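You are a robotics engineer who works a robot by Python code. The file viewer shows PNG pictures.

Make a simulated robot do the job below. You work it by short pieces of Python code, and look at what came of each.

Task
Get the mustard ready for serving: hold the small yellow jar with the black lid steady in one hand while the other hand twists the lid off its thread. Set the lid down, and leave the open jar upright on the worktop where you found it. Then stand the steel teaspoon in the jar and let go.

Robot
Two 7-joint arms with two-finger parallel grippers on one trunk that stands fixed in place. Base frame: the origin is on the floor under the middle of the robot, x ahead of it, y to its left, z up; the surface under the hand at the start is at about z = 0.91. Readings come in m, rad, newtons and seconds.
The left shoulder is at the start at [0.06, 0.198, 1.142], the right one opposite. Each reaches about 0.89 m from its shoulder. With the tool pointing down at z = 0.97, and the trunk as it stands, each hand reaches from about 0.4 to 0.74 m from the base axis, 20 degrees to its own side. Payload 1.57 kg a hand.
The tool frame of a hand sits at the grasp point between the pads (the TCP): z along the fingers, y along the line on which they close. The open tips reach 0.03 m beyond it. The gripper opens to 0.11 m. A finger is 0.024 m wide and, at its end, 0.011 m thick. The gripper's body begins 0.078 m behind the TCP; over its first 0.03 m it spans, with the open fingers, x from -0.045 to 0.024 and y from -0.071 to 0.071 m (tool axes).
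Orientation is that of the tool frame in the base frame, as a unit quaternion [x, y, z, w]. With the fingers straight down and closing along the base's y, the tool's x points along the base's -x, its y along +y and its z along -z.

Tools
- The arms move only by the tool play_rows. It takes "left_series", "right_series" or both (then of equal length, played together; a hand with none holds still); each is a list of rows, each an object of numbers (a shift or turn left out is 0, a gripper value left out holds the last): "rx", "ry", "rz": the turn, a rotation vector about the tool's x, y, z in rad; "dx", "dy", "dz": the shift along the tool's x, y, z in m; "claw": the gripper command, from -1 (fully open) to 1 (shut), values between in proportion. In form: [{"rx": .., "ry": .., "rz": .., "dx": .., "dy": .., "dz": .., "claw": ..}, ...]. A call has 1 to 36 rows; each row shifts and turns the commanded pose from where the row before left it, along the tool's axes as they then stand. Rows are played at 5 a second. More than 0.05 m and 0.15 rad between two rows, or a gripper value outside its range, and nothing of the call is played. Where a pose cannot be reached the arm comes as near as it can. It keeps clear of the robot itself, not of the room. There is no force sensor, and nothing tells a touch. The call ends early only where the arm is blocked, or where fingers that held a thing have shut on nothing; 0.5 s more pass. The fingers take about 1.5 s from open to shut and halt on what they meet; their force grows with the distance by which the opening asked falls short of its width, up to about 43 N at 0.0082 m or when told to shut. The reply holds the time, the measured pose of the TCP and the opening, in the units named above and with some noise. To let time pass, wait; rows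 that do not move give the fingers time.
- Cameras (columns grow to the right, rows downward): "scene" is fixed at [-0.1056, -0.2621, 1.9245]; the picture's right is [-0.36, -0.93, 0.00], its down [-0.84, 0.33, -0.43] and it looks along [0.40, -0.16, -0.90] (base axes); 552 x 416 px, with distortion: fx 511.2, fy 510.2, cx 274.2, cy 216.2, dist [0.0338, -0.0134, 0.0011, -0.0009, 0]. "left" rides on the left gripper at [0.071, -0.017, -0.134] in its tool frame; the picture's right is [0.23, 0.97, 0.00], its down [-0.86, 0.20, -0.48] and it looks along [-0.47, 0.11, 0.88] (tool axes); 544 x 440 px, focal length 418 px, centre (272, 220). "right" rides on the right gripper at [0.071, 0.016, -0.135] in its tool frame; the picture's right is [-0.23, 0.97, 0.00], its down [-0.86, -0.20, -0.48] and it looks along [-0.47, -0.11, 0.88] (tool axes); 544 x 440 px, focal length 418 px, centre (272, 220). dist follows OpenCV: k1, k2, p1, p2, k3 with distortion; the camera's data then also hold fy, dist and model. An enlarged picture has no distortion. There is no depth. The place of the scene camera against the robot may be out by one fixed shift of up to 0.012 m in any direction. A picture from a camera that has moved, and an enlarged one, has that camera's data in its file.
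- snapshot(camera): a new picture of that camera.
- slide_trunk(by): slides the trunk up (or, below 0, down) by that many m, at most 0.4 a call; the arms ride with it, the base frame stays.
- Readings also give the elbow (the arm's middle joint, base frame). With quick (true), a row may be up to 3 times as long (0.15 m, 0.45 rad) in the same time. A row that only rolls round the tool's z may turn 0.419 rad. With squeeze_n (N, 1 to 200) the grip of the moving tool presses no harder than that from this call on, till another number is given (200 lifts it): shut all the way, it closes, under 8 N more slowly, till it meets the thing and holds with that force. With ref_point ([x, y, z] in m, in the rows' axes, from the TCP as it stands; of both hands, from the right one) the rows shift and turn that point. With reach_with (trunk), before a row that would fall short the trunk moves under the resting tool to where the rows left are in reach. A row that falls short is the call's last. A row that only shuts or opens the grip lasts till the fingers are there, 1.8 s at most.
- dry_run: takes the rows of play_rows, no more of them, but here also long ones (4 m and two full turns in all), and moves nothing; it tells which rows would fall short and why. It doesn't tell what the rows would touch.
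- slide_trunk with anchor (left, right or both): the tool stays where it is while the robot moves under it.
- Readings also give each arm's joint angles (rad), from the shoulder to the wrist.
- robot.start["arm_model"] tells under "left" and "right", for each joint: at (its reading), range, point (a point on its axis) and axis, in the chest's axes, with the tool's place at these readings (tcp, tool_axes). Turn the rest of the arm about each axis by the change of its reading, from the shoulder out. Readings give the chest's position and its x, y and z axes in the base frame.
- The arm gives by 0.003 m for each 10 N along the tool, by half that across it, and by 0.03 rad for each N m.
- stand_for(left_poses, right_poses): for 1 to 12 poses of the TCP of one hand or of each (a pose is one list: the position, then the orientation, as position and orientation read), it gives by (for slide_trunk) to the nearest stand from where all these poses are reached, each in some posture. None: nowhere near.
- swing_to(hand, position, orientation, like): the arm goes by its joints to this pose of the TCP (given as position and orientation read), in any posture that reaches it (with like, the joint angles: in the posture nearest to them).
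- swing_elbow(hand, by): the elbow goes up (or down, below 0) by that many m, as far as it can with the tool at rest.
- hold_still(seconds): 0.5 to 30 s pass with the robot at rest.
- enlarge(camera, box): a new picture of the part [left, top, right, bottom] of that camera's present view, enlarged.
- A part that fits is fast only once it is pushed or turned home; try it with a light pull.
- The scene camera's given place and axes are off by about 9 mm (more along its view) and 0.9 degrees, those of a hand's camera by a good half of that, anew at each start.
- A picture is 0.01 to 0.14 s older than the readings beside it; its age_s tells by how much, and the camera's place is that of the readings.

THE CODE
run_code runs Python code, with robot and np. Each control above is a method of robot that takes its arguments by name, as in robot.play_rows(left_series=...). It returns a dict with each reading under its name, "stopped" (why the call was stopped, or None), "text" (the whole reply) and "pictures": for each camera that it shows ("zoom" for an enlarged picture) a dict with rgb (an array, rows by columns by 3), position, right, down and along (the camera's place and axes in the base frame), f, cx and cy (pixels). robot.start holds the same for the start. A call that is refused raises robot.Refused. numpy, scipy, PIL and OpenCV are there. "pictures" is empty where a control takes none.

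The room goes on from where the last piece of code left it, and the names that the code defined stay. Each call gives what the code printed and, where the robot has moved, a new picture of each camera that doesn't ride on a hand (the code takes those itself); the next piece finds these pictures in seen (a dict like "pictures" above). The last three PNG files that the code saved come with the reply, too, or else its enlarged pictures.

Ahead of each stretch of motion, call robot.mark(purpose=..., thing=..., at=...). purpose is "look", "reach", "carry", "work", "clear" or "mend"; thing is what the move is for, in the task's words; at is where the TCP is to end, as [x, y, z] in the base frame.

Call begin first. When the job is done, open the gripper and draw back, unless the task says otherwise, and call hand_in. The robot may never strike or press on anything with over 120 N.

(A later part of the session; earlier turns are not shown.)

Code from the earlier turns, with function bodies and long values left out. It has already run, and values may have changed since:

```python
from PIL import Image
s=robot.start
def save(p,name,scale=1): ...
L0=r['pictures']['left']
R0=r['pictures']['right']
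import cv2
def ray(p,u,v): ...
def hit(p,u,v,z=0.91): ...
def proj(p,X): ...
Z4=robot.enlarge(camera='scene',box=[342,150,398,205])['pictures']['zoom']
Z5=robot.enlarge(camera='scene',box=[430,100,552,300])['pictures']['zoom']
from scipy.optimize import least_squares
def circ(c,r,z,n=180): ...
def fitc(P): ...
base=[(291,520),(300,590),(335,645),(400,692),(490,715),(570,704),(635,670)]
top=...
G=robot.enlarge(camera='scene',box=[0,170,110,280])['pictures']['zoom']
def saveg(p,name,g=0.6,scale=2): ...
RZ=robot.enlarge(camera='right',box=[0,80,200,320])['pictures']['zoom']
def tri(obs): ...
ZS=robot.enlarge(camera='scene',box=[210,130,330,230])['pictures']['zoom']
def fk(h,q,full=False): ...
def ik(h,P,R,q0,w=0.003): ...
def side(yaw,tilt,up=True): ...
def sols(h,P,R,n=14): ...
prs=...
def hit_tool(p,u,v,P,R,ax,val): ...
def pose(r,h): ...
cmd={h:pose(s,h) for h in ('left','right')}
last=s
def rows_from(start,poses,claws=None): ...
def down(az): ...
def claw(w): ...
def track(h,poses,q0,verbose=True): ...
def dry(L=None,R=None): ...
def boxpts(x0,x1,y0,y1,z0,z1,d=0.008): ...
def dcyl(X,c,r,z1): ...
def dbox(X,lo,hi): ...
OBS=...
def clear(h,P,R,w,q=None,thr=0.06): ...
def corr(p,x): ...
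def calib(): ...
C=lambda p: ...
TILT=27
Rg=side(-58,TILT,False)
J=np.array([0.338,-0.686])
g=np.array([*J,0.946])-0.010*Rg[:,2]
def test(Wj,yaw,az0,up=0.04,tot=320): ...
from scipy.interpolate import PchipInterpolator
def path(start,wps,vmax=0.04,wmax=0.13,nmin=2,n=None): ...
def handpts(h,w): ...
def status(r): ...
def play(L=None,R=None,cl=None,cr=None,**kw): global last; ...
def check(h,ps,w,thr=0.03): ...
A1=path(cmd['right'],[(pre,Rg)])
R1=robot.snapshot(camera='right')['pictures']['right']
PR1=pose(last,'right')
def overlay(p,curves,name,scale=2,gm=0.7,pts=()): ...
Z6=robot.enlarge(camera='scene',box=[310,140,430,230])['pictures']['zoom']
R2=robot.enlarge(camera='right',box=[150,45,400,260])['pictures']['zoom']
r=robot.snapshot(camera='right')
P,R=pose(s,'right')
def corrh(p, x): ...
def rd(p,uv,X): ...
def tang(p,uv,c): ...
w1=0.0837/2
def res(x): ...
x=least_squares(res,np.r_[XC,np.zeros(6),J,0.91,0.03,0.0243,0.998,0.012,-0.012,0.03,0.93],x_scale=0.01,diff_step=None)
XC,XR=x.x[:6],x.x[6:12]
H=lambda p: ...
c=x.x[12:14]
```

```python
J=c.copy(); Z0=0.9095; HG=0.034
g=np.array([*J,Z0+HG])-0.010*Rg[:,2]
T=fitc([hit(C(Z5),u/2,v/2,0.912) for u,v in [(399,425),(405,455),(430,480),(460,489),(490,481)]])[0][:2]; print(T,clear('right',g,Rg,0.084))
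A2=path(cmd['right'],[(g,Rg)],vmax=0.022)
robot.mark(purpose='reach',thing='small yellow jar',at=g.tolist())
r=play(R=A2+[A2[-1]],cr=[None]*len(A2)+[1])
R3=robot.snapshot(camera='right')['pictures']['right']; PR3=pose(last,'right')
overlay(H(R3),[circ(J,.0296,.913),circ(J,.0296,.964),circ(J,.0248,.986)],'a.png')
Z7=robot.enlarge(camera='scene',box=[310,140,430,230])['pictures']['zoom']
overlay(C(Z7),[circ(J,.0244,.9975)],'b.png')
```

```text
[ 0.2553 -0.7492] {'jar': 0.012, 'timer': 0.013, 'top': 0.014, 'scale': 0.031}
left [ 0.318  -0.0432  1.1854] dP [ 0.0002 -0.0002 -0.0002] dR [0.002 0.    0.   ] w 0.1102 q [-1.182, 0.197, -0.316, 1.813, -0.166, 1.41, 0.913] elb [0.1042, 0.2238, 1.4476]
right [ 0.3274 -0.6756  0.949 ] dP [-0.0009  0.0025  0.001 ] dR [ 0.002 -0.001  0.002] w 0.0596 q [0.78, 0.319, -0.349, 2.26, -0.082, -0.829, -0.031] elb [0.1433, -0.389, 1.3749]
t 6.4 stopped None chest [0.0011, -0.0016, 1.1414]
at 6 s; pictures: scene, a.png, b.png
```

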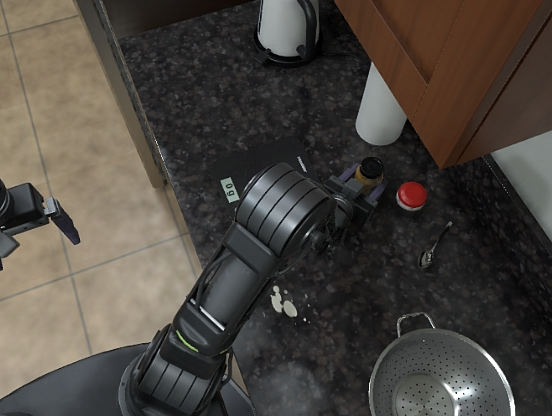

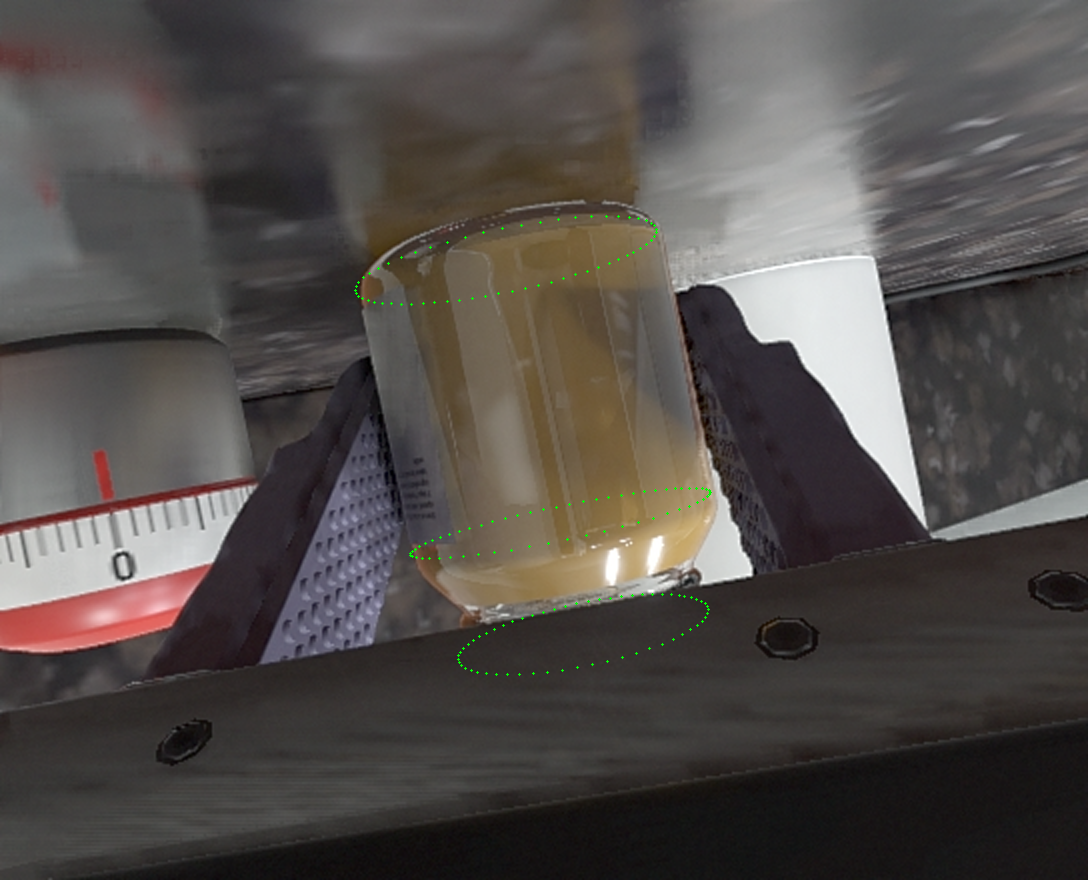

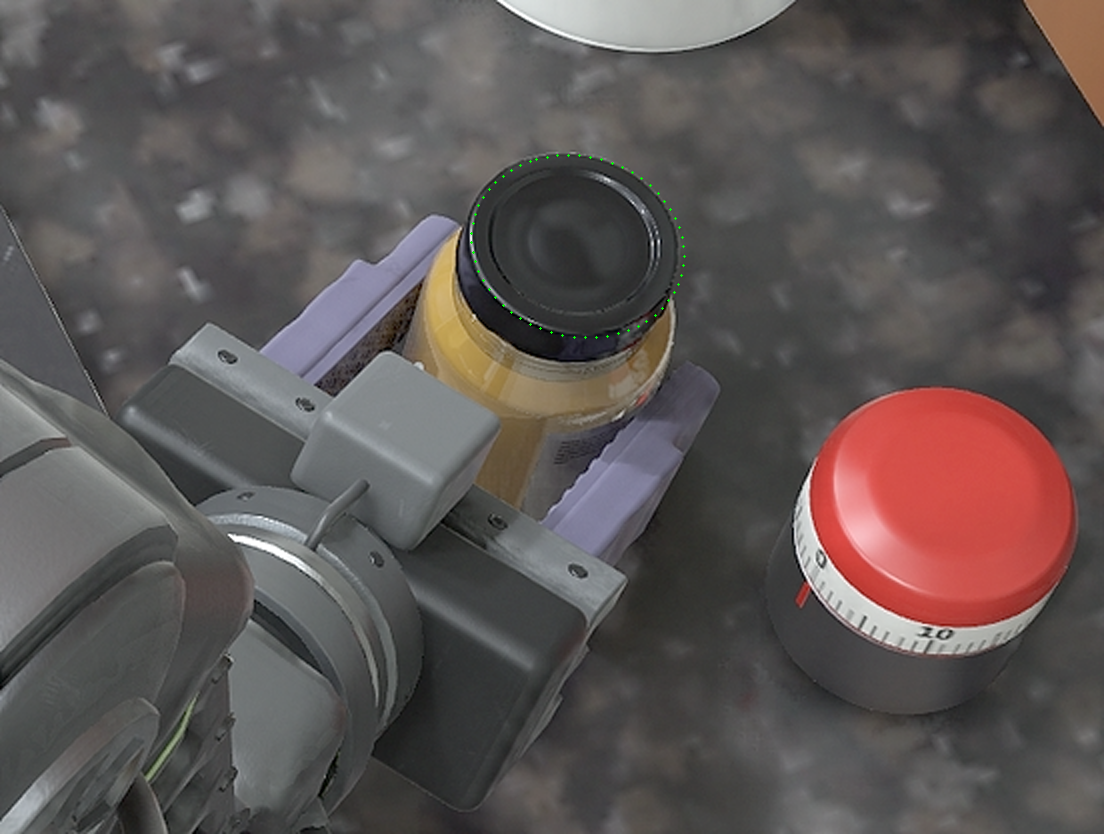

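```python
from scipy.spatial import cKDTree
P,R=PR3
jb=R.T@(np.array([*J,Z0])-P); jb[1]=0; jax=R.T@np.array([0,0,1.]); print(jb,jax)
def jar_now(r):
    P,R=pose(r,'right'); return P+R@jb,R@jax
YAW=55; AZ0=-48
Rw=side(YAW,TILT,False); Wb=np.array([0.30,-0.33,0.926]); Wg=Wb-Rw@jb
def rp(x,y,z,yaw):
    R=side(yaw,TILT,False); return (np.array([x,y,z])-R@jb,R)
Rpath=path(cmd['right'],[rp(0.34,-0.68,0.945,-55),rp(0.405,-0.59,0.958,-25),rp(0.405,-0.46,0.958,12),rp(0.335,-0.355,0.948,45),(Wg,Rw)],vmax=0.032,wmax=0.115)
Lpre=Wb+[0,0,0.089+0.02+0.03]; L0p=cmd['left'][0]
N=30; w=np.ones(N); w[0]=w[-1]=0.5; t=np.cumsum(w)/w.sum()
fp=PchipInterpolator([0,0.5,0.85,1],[L0p,[0.31,-0.16,1.135],Lpre+[0.002,0.025,0.018],Lpre])
Lpath=[(fp(min(a,1)),down(180+(AZ0-180)*a)) for a in t]
print(len(Rpath)); Rpath+= [Rpath[-1]]*(N-len(Rpath))
def hh(Lp,Rp,wl,wr=0.06):
    A=handpts('left',wl)@Lp[1].T+Lp[0]; B=handpts('right',wr)@Rp[1].T+Rp[0]
    return cKDTree(A).query(B)[0].min()
jarobs=OBS.pop('jar')
check('right',Rpath[:22:2],0.06)
print([round(hh(a,b,0.066),3) for a,b in zip(Lpath,Rpath)][::3])
Lg=Wb+[0,0,0.089-0.012+0.03]
print([round(hh((Lg,down(a)),Rpath[-1],0.049),3) for a in range(AZ0,AZ0+330,20)], hh((Lg,down(AZ0)),Rpath[-1],0.066))
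dry(Lpath,Rpath)
for tot in (320,330):
    Ls=Lpath[1::2]+[(Lg,down(AZ0))]+[(Lg,down(AZ0+tot*k/6)) for k in range(1,7)]+[(Lg+[0,0,0.035],down(AZ0+tot))]
    dry(Ls,Rpath[1::2]+[Rpath[-1]]*8)
```

```text
[0.0299 0.     0.0282] [-0.8905  0.0015 -0.455 ]
20
[ 0.33  -0.676  0.967] [ 0.78  0.26 -0.35  2.27 -0.11 -0.78 -0.04] {'timer': 0.027}
[ 0.346 -0.657  0.99 ] [ 0.8   0.17 -0.34  2.29 -0.35 -0.72  0.04] {}
[ 0.38  -0.619  0.996] [ 0.81  0.15 -0.32  2.3  -0.63 -0.72  0.16] {}
[ 0.395 -0.578  0.997] [ 0.83  0.13 -0.32  2.31 -0.95 -0.77  0.28] {}
[ 0.394 -0.537  0.997] [ 0.85  0.12 -0.34  2.31 -1.25 -0.85  0.38] {}
[ 0.394 -0.494  0.997] [ 0.86  0.13 -0.35  2.3  -1.5  -0.94  0.43] {}
[ 0.393 -0.453  0.997] [ 0.85  0.14 -0.35  2.28 -1.71 -1.03  0.46] {}
[ 0.373 -0.413  0.995] [ 0.86  0.16 -0.36  2.26 -1.91 -1.13  0.46] {}
[ 0.34  -0.376  0.99 ] [ 0.87  0.17 -0.37  2.26 -2.11 -1.22  0.41] {}
[ 0.305 -0.347  0.974] [ 0.88  0.22 -0.38  2.25 -2.27 -1.28  0.32] {'scale': 0.021}
[ 0.293 -0.339  0.965] [ 0.89  0.25 -0.38  2.25 -2.31 -1.29  0.28] {'scale': 0.025}
[np.float64(0.352), np.float64(0.337), np.float64(0.321), np.float64(0.315), np.float64(0.259), np.float64(0.176), np.float64(0.122), np.float64(0.08), np.float64(0.039), np.float64(0.021)]
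[np.float64(0.016), np.float64(0.017), np.float64(0.015), np.float64(0.015), np.float64(0.015), np.float64(0.02), np.float64(0.017), np.float64(0.015), np.float64(0.015), np.float64(0.016), np.float64(0.017), np.float64(0.015), np.float64(0.015), np.float64(0.015), np.float64(0.02), np.float64(0.017), np.float64(0.015)] 0.009369361098025844
every row is in reach
every row is in reach
every row is in reach
at 6 s; pictures: scene
```

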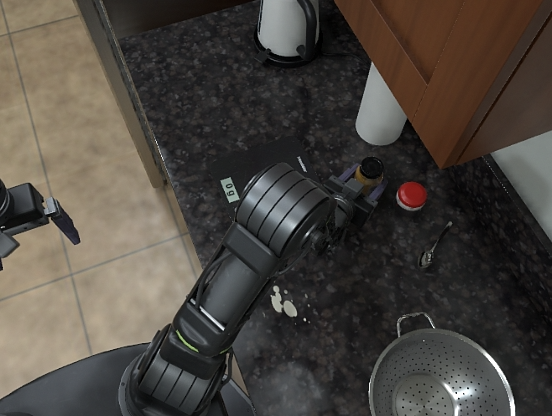

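```python
P,R=pose(s,'right')
print([hit_tool(H(R0),u/2,v/2,P,R,0,0.008).round(3) for u,v in [(850,261),(950,309),(1020,375),(1086,427)]])
robot.mark(purpose='carry',thing='small yellow jar',at=Wg.tolist())
r=play(Lpath,Rpath,cl=claw(0.064))
b,ax=jar_now(last); print(b,ax)
L1=robot.snapshot(camera='left')['pictures']['left']; PL1=pose(last,'left'); st1=last
lt=b+ax*0.089
P,R=PL1
overlay(L1,[circ(lt,.0244,lt[2])],'a.png',pts=[P+R@[a,bb*last['left_grip_width']/2,0.0304] for a in(-.0115,.0115) for bb in (1,-1)])
R4=robot.snapshot(camera='right')['pictures']['right']
overlay(H(R4),[circ(b,.0296,b[2]+.0035),circ(b+ax*.0545,.0296,b[2]+.0545)],'b.png')
```

```text
[array([0.008, 0.068, 0.034]), array([0.008, 0.074, 0.001]), array([ 0.008,  0.072, -0.026]), array([ 0.008,  0.072, -0.042])]
left [ 0.2993 -0.3284  1.0661] dP [-0.0007  0.0016  0.0011] dR [-0.002 -0.004  0.002] w 0.0636 q [-1.058, 1.094, 0.213, 0.998, -0.326, 1.398, -2.679] elb [0.1938, -0.0044, 1.333]
right [ 0.2941 -0.3382  0.967 ] dP [0.0007 0.0013 0.0015] dR [-0.005 -0.003 -0.003] w 0.0596 q [0.929, 0.232, -0.333, 2.271, -2.32, -1.274, 0.283] elb [0.1134, -0.3837, 1.3847]
t 13.4 stopped None chest [0.0011, -0.0029, 1.1416]
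[ 0.3009 -0.329   0.9275] [-0.0047  0.0051  1.    ]
at 13 s; pictures: scene, a.png, b.png
```

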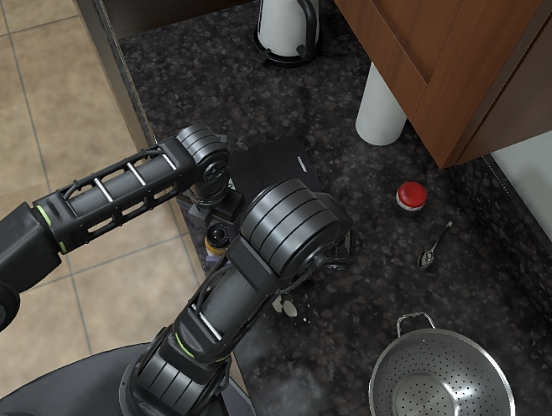

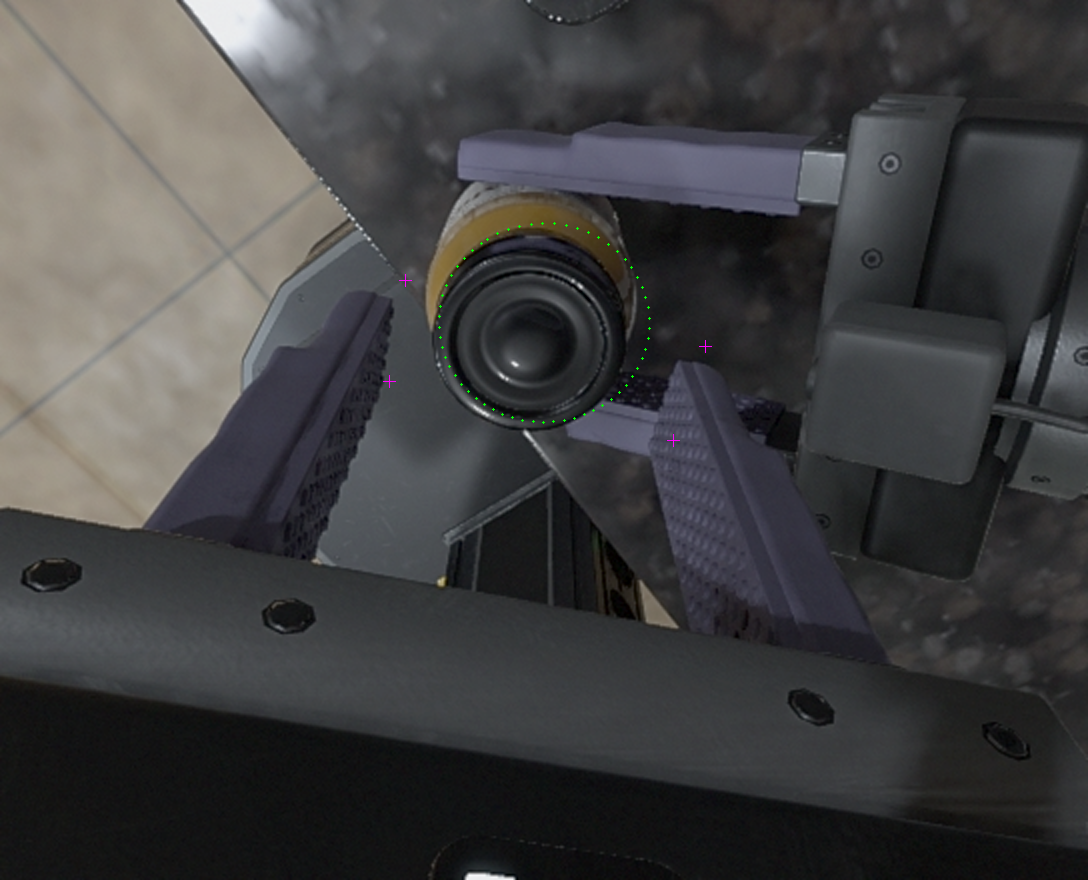

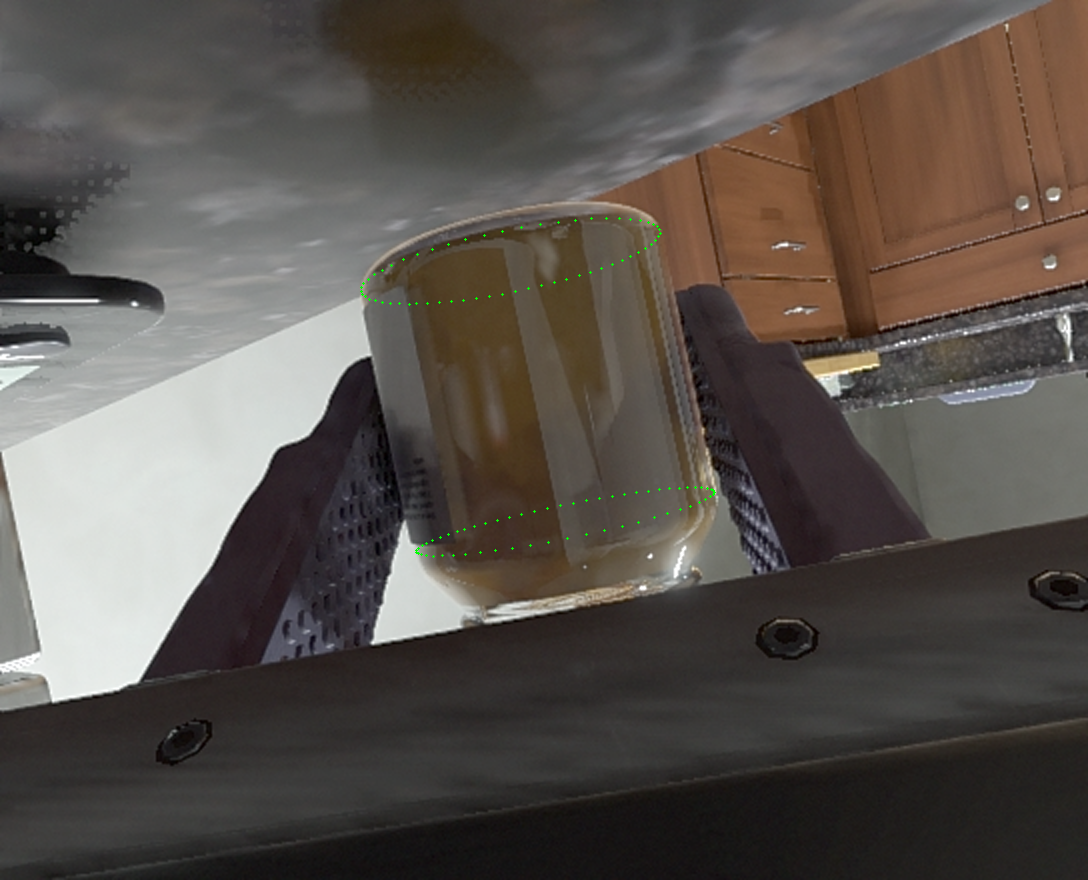

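```python
L2=robot.enlarge(camera='left',box=[160,70,370,240])['pictures']['zoom']; saveg(L2,'a.png',0.6)
Z8=robot.enlarge(camera='scene',box=[170,195,270,275])['pictures']['zoom']
P,R=PL1; Pr,Rr=pose(st1,'right')
overlay(C(Z8),[circ(lt,.0244,lt[2]-.001)],'b.png',gm=0.55,pts=[P+R@[a,bb*last['left_grip_width']/2,0.0304] for a in(-.0115,.0115) for bb in (1,-1)]+[Pr+Rr@[-.0115,bb*.0298,0.0304] for bb in (1,-1)])
saveg(L0,'c.png',0.6)
```

```text
at 13 s; pictures: a.png, b.png, c.png
```

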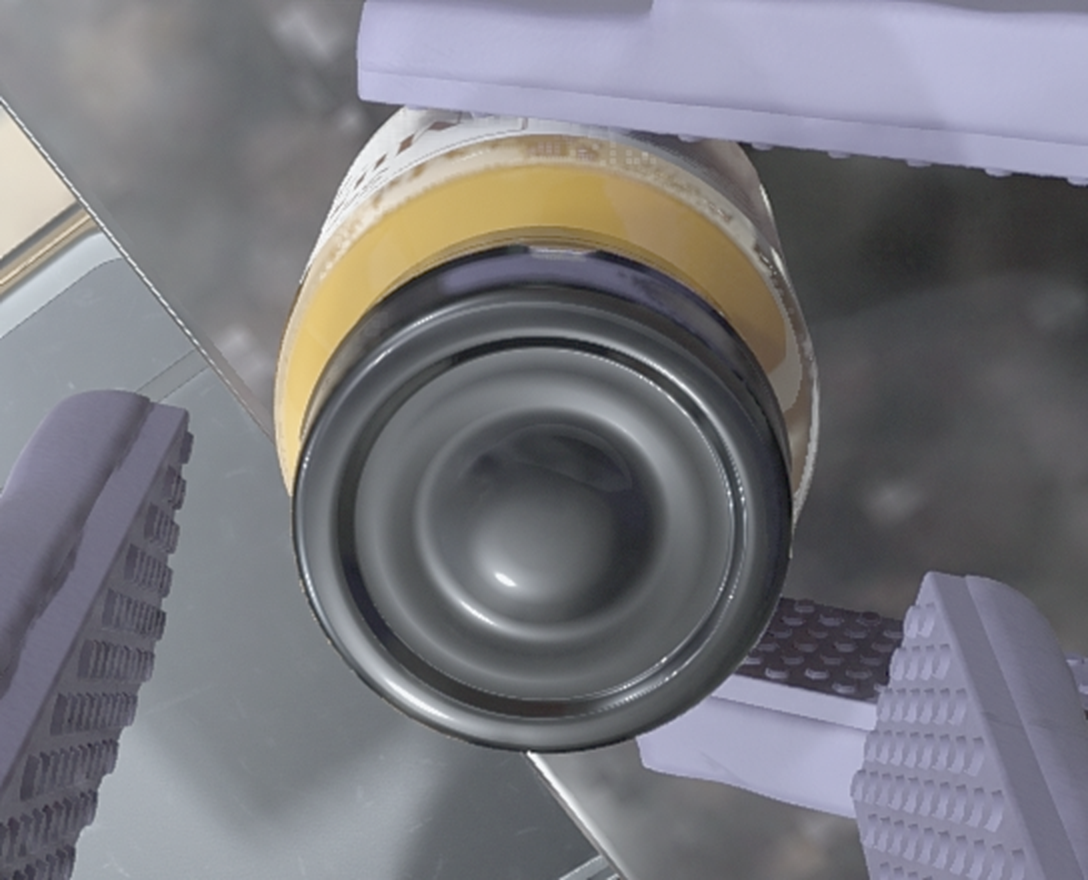

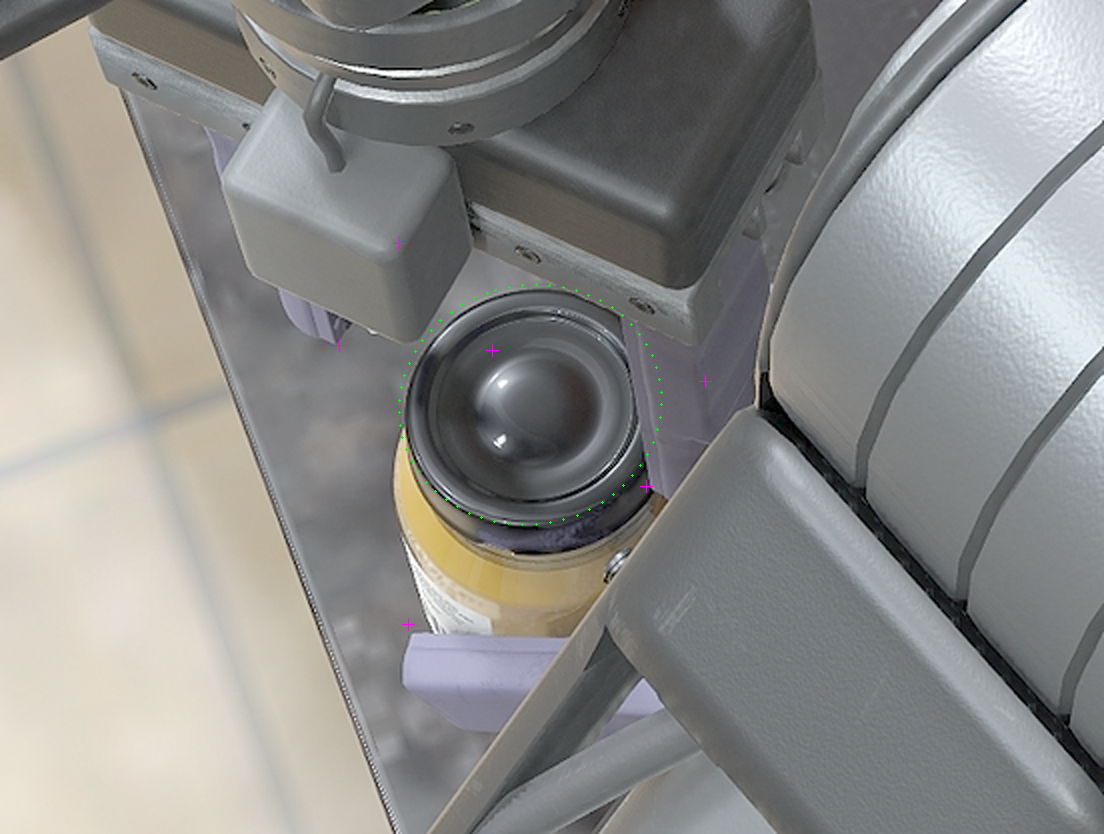

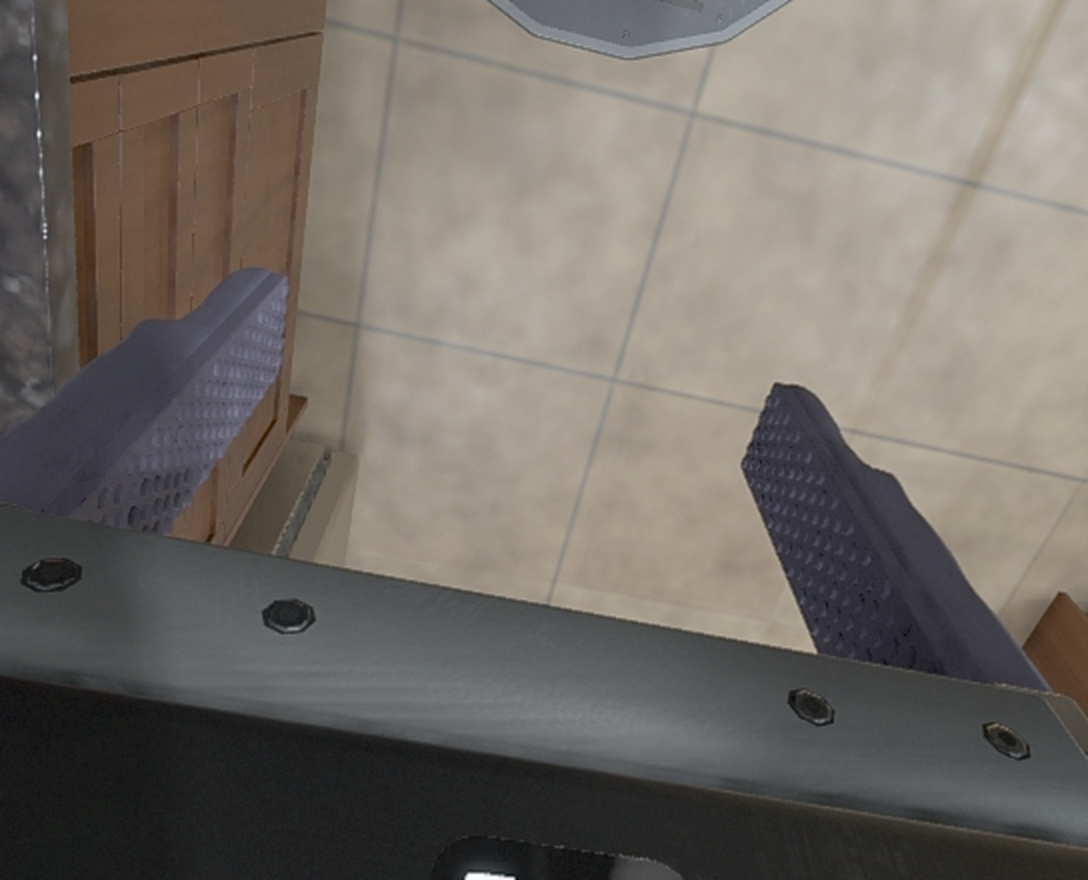

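```python
P,R=pose(s,'right')
sc=[hit_tool(H(R0),u/2,v/2,P,R,0,0.0215) for u,v in [(185,740),(786,637),(1061,590)]]; print(sc)
wl=0.0636/2; e=0.0007
Pl,Rl=PL1; P0,R0l=pose(s,'left')
lidpts=[(292,510),(305,595),(355,678),(440,735),(540,753),(640,733),(720,682),(775,605),(792,530)]
lidtop=[(540,283),(430,312),(350,375),(660,310),(740,380)]
sclid=[(405,410),(425,345),(480,298),(540,289),(600,303),(420,465),(480,515),(540,525),(600,507)]
def resl(x):
    HL=lambda p:corrh(p,x[:6]); c=x[6:9]; rl=x[9]; o=[]
    for uv,cc in (((188,409),[.0116,-wl-e,.0304]),((927,572),[.0116,wl+e,.0304]),((853,790),[-.0115,wl+e,.0304])): o+=list(rd(HL(L2),uv,Pl+Rl@cc)/0.0006)
    for uv,cc in (((288,277),[.0116,-.055-e,.0304]),((281,372),[-.0115,-.055-e,.0304]),((775,384),[.0116,.055+e,.0304]),((742,467),[-.0115,.055+e,.0304])): o+=list(rd(HL(L0),uv,P0+R0l@cc)/0.001)
    sx,sz,y1,y2=x[10:14]
    for uv,yy in (((51,574),-y2),((288,615),-y1),((811,706),y1),((1005,740),y2)): o+=list(rd(HL(L1),uv,Pl+Rl@[sx,yy,sz])/0.0005)
    for uv,yy in (((185,740),-y1),((786,637),y1),((1061,590),y2)): pass
    for u,v in lidpts: o.append((np.linalg.norm(hit(HL(L2),u/2,v/2,c[2]-.001)[:2]-c[:2])-rl)/0.0003)
    for u,v in sclid: o.append((np.linalg.norm(hit(C(Z8),u/2,v/2,c[2]-.001)[:2]-c[:2]-x[14:16])-rl)/0.0005)
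    o+=list(rd(C(Z8),(336,343),Pl+Rl@[-.0115,-wl-e,.0304]+[*x[14:16],0])/0.0007)+list(rd(C(Z8),(650,492),Pl+Rl@[-.0115,wl+e,.0304]+[*x[14:16],0])/0.0007)
    return np.r_[o,x[:3]/0.004,x[3:6]/0.007,(rl-0.0242)/0.0005,(sx-.02)/.004,(sz+.085)/.004,x[14:16]/0.002]
x=least_squares(resl,np.r_[np.zeros(6),lt,0.0243,0.02,-0.085,0.02,0.04,0,0],x_scale=0.01); print(x.x,x.fun.round(1)); print('pred',lt)
XL=x.x[:6]; HL=lambda p:corrh(p,XL)
print('right tip', hit(HL(L2),358/2,99/2,(Pr+Rr@[-.0115,0.03,.0304])[2]),[Pr+Rr@[-.0115,bb*.0305,0.0304] for bb in (1,-1)])
for z in (1.010,1.013,1.016): print(z,fitc([hit(HL(L2),u/2,v/2,z-.001) for u,v in lidpts]),fitc([hit(C(Z8),u/2,v/2,z-.001) for u,v in sclid]))
```

```text
[array([ 0.0215, -0.0261, -0.083 ]), array([ 0.0215,  0.0258, -0.0833]), array([ 0.0215,  0.0469, -0.0834])]
[ 0.0036 -0.0009 -0.0123  0.0025  0.0023  0.0017  0.2995 -0.3284  1.0181
  0.024   0.0214 -0.0835  0.0257  0.0467 -0.0004 -0.0003] [ 0.2 -0.4 -0.2  0.1 -0.9 -0.1 -0.8 -0.1  0.4  0.3 -0.7  0.3  0.4 -1.
  0.5  0.4 -1.  -0.3  0.6 -1.1 -0.1 -0.   0.   0.  -0.   0.   0.  -0.
  0.   0.   0.  -0.1 -0.  -0.8 -0.3  0.8  0.8 -0.  -0.6 -0.6 -0.  -0.
 -0.4  0.1  1.  -0.3  0.  -0.5 -0.3  0.5  0.8 -0.7 -0.3 -0.3  0.5 -1.
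  0.3  0.9 -0.2 -3.1  0.4  0.3  0.2 -0.5  0.4  0.4 -0.2 -0.2]
pred [ 0.3004 -0.3285  1.0165]
right tip [ 0.3358 -0.3283  0.9632] [array([ 0.2878, -0.2942,  0.9632]), array([ 0.3377, -0.3294,  0.9635])]
1.01 (array([ 0.2968, -0.3263,  0.0248]), np.float64(0.00021977243631766952)) (array([ 0.3026, -0.3295,  0.0243]), np.float64(0.000493756777351733))
1.013 (array([ 0.2978, -0.3271,  0.0245]), np.float64(0.0002164950411753276)) (array([ 0.3013, -0.3293,  0.0242]), np.float64(0.0004921422103358122))
1.016 (array([ 0.2987, -0.3278,  0.0241]), np.float64(0.0002132176460642038)) (array([ 0.3   , -0.3291,  0.0241]), np.float64(0.0004905276433407532))
at 13 s; pictures: none, as the robot has not moved
```

```python
Lg=np.array([0.3005,-0.3301,1.0338])
robot.mark(purpose='reach',thing='black lid',at=Lg.tolist())
A=path(cmd['left'],[(Lg,down(AZ0))],vmax=0.018)
r=play(L=A+[A[-1]],cl=[None]*len(A)+[1])
b,ax=jar_now(last); lt=b+ax*0.089; print(lt)
L3=robot.enlarge(camera='left',box=[160,70,370,240])['pictures']['zoom']
overlay(HL(L3),[circ(lt,.0241,lt[2]-.001)],'a.png',gm=0.6)
Z9=robot.enlarge(camera='scene',box=[170,195,270,275])['pictures']['zoom']; saveg(Z9,'b.png',0.55)
```

```text
left [ 0.2996 -0.3292  1.0357] dP [-0.0009  0.0009  0.0019] dR [0.    0.    0.002] w 0.0495 q [-1.044, 1.119, 0.213, 1.047, -0.335, 1.33, -2.672] elb [0.2006, -0.0055, 1.3266]
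right [ 0.2945 -0.3381  0.967 ] dP [0.0011 0.0014 0.0015] dR [-0.003  0.    -0.001] w 0.0596 q [0.927, 0.23, -0.333, 2.271, -2.32, -1.272, 0.288] elb [0.1129, -0.384, 1.3868]
t 15.6 stopped None chest [0.0012, -0.003, 1.1416]
[ 0.301  -0.3285  1.0165]
at 16 s; pictures: scene, a.png, b.png
```

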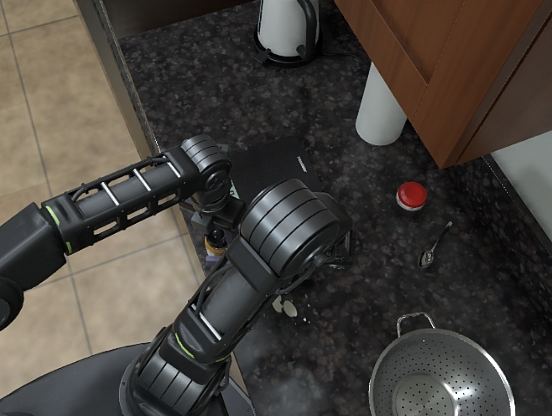

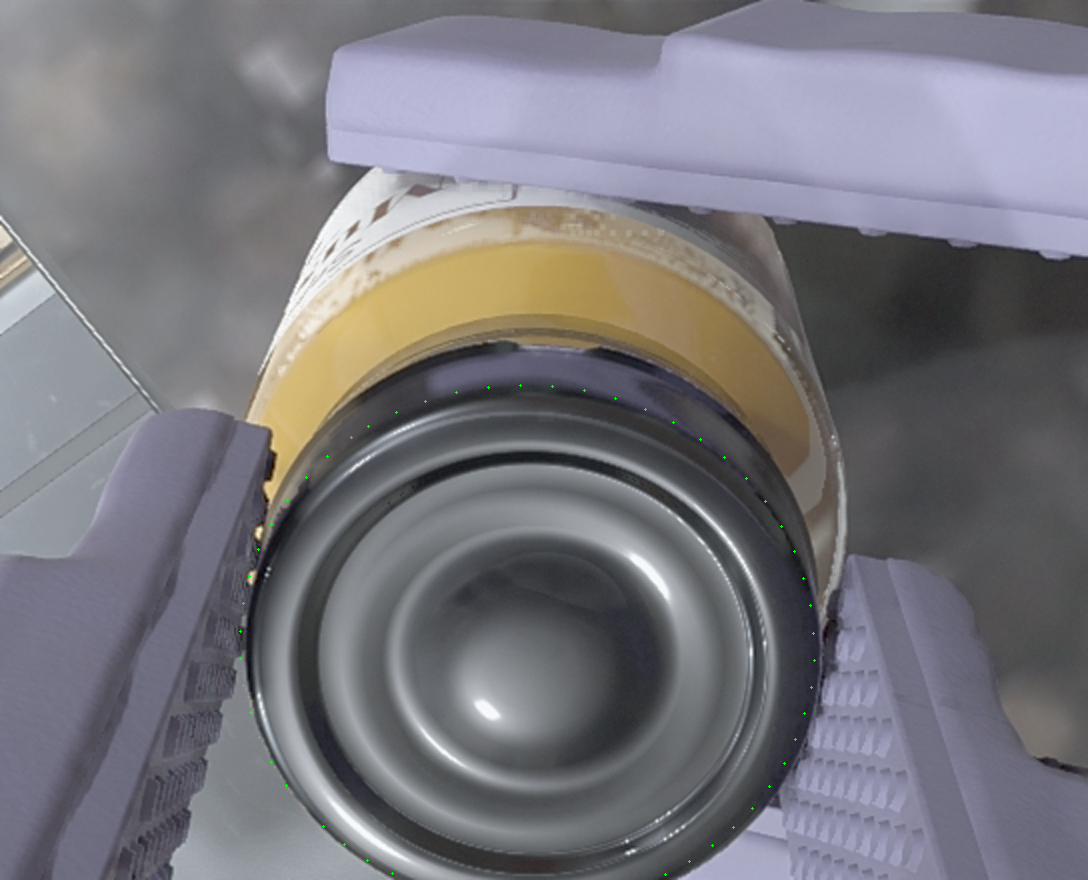

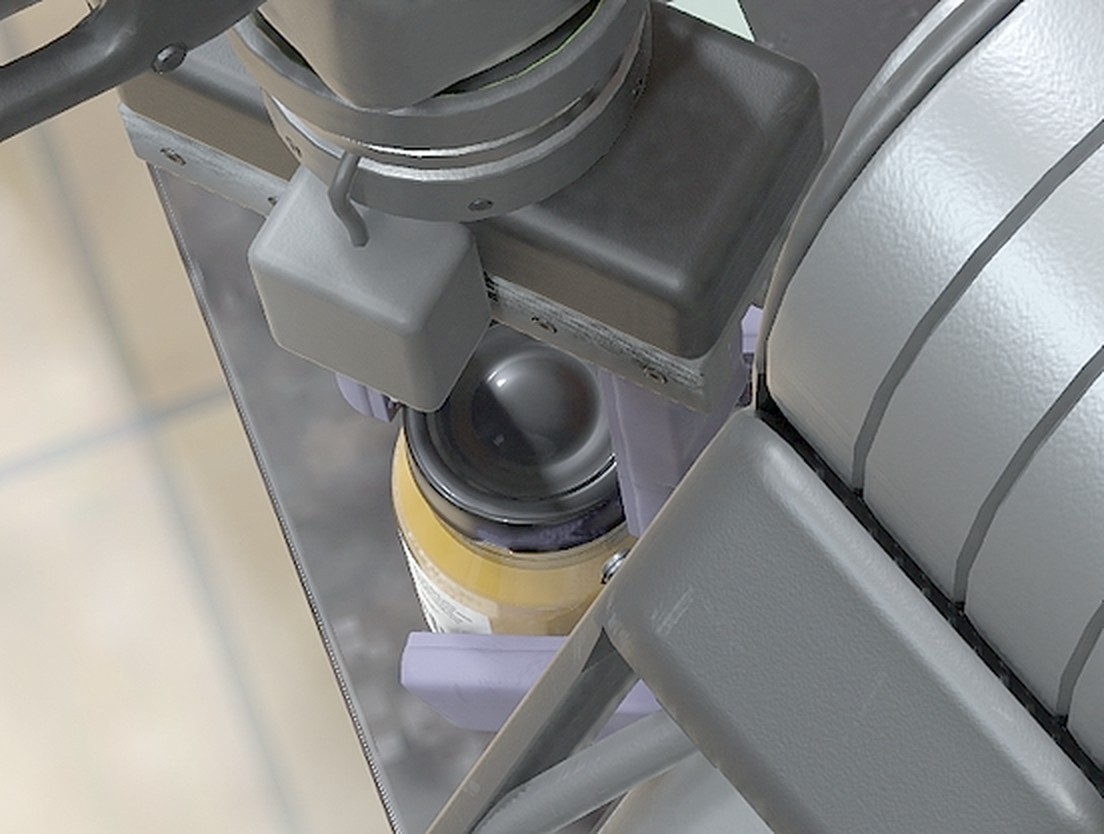

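```python
steps=np.array([0.08,0.14,0.2]+[0.27]*18+[0.2,0.1]); ang=np.cumsum(steps); print(np.degrees(ang[-1]))
Tw=[(Lg+[0,0,0.003*a/(2*np.pi)],down(AZ0+np.degrees(a))) for a in ang]
robot.mark(purpose='work',thing='black lid',at=Tw[-1][0].tolist())
try:
    r=play(L=Tw); AZ=AZ0+np.degrees(ang[-1])
    b,ax=jar_now(last); lt=b+ax*0.089; print(lt,ax)
    L4=robot.enlarge(camera='left',box=[140,60,400,270])['pictures']['zoom']
    overlay(HL(L4),[circ(lt,.0241,lt[2]-.001)],'a.png',gm=0.6)
    Z10=robot.enlarge(camera='scene',box=[170,195,270,275])['pictures']['zoom']; saveg(Z10,'b.png',0.55)
    R5=robot.snapshot(camera='right')['pictures']['right']
    overlay(H(R5),[circ(b,.0296,b[2]+.0035),circ(b+ax*.0545,.0296,b[2]+.0545)],'c.png')
except robot.Refused as e: print(e)
```

```text
319.7104496829993
left [ 0.301  -0.3288  1.0382] dP [0.0005 0.0013 0.0017] dR [0.    0.    0.007] w 0.0495 q [-1.503, 1.225, -0.712, 1.047, 0.517, 1.37, 2.505] elb [0.1036, -0.051, 1.3157]
right [ 0.2918 -0.3366  0.9651] dP [-0.0016  0.0029 -0.0004] dR [-0.003  0.002 -0.002] w 0.0596 q [0.927, 0.232, -0.333, 2.271, -2.32, -1.271, 0.29] elb [0.114, -0.3815, 1.3843]
t 20.6 stopped None chest [0.0009, -0.0032, 1.1413]
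[ 0.2984 -0.327   1.0146] [0.0003 0.0027 1.    ]
at 21 s; pictures: scene, a.png, b.png, c.png
```

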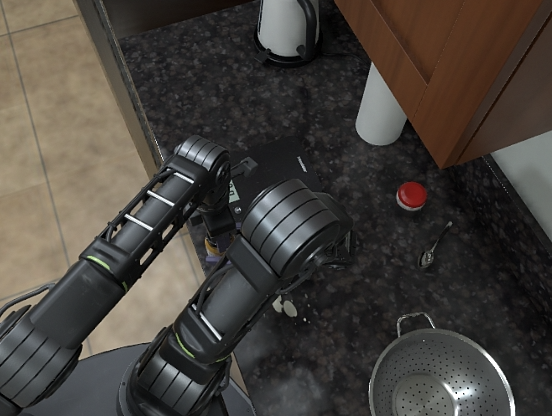

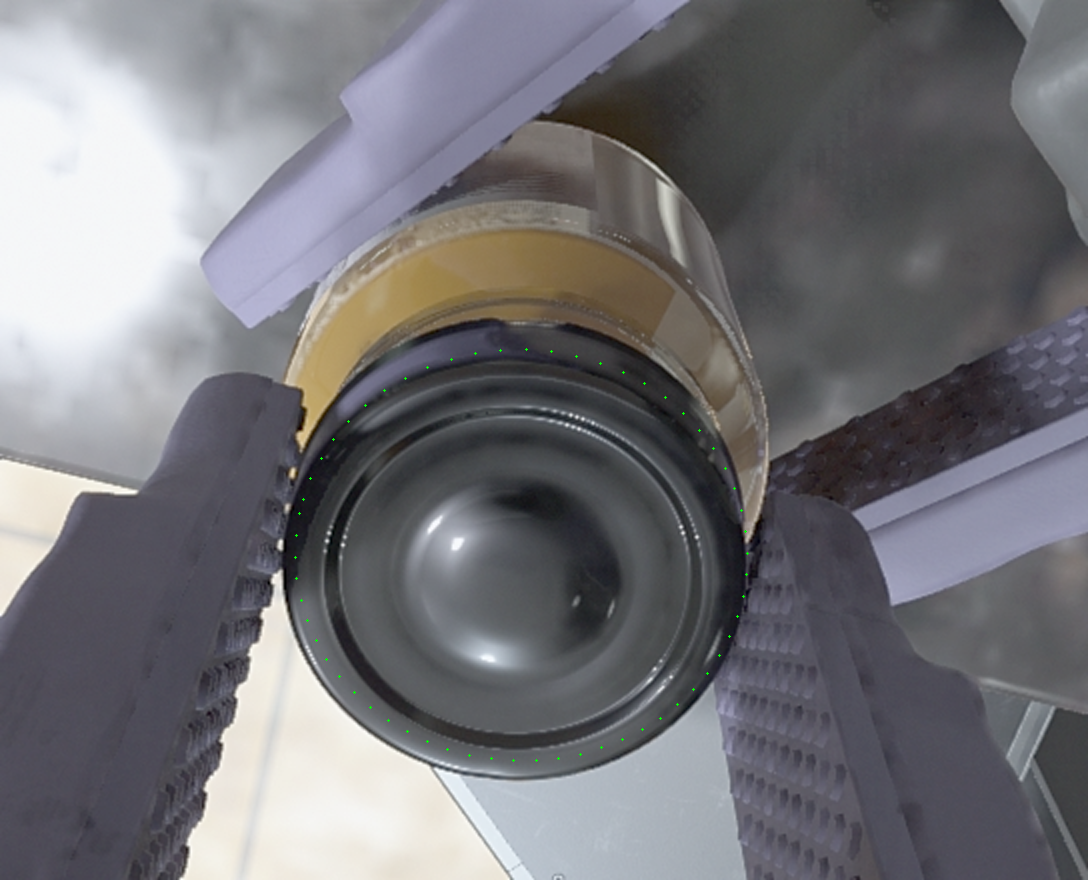

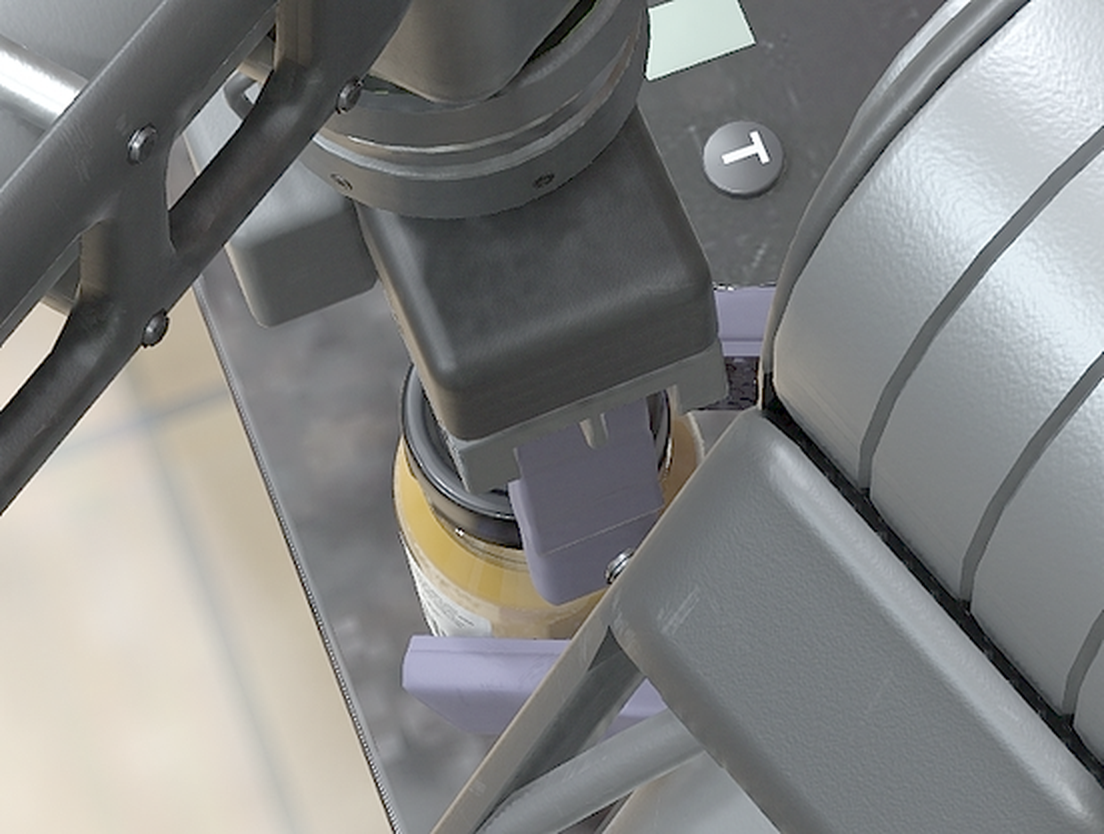

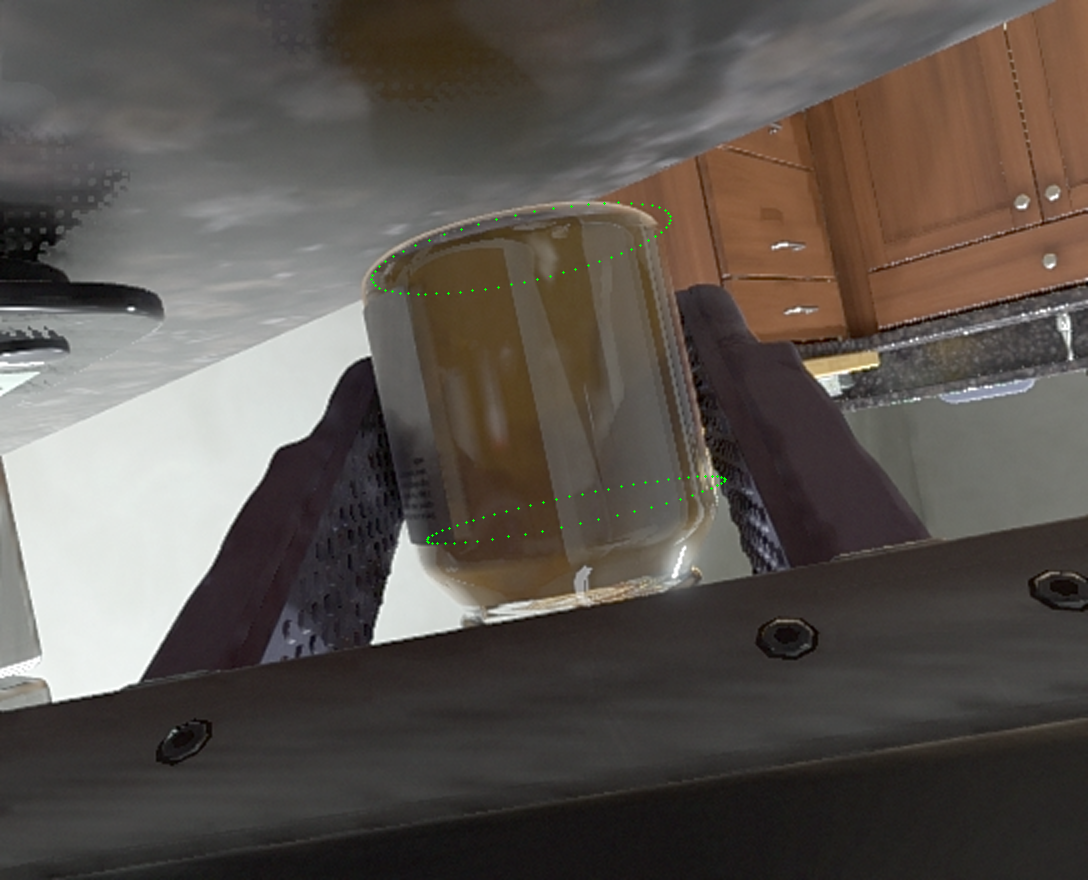

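```python
Pc=cmd['left'][0]
for extra in (25,35,45,55):
    ps=[(Pc+[0,0,0.0045*a/360],down(AZ+a)) for a in np.linspace(0,extra,6)[1:]]
    ps+=[(ps[-1][0]+[0,0,0.006],ps[-1][1]),(ps[-1][0]+[0,0,0.025],ps[-1][1])]
    print(extra); dry(L=ps)
def avgcam(h,n=8):
    a=[robot.snapshot(camera=h)['pictures'][h] for i in range(n)]
    return np.mean([p['position'] for p in a],0),np.std([p['position'] for p in a],0)
print(avgcam('right'),R4['position'],avgcam('left'))
```

```text
25
every row is in reach
35
left hand would fall short: row 7 (row 7: joint 6, 7 at its end (1 is at the shoulder); short by 0.019 m and 0.0 rad; another posture of the arm reaches the last pose; with reach_with the robot looks for a place from which the rows are in reach)
45
left hand would fall short: row 5, 6, 7 (row 5: joint 6, 7 at its end (1 is at the shoulder); short by 0.003 m and 0.175 rad; another posture of the arm reaches the last pose; with reach_with the robot looks for a place from which the rows are in reach)
55
left hand would fall short: row 4, 5, 6, 7 (row 4: joint 6, 7 at its end (1 is at the shoulder); short by 0.001 m and 0.192 rad; another posture of the arm reaches the last pose; with reach_with the robot looks for a place from which the rows are in reach)
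(array([ 0.1921, -0.4535,  0.9648]), array([0., 0., 0.])) [ 0.1921 -0.4537  0.9641] (array([ 0.3181, -0.3968,  1.1729]), array([0., 0., 0.]))
at 21 s; pictures: scene
```

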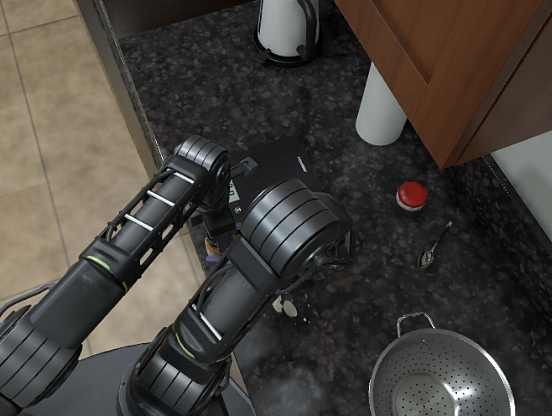

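```python
ps=[(Pc+[0,0,0.0003],down(AZ+13)),(Pc+[0,0,0.0007],down(AZ+26)),(Pc+[0,0,0.003],down(AZ+26)),(Pc+[0,0,0.0065],down(AZ+26))]
robot.mark(purpose='work',thing='black lid',at=ps[-1][0].tolist())
r=play(L=ps); AZ+=26
L5=robot.enlarge(camera='left',box=[140,60,400,270])['pictures']['zoom']; saveg(L5,'a.png',0.6)
Z11=robot.enlarge(camera='scene',box=[170,195,270,275])['pictures']['zoom']; saveg(Z11,'b.png',0.55)
R6=robot.snapshot(camera='right')['pictures']['right']; saveg(R6,'c.png',0.7)
```

```text
left [ 0.3005 -0.329   1.0444] dP [0.     0.0011 0.0014] dR [-0.003 -0.005  0.   ] w 0.0495 q [-1.532, 1.239, -0.782, 1.047, 0.578, 1.393, 2.923] elb [0.0978, -0.0559, 1.3166]
right [ 0.2915 -0.337   0.9656] dP [-0.0019  0.0025  0.0001] dR [-0.001  0.001 -0.   ] w 0.0596 q [0.929, 0.232, -0.333, 2.269, -2.32, -1.274, 0.286] elb [0.1125, -0.3841, 1.3869]
t 21.6 stopped None chest [0.0009, -0.0031, 1.1413]
at 22 s; pictures: scene, a.png, b.png, c.png
```

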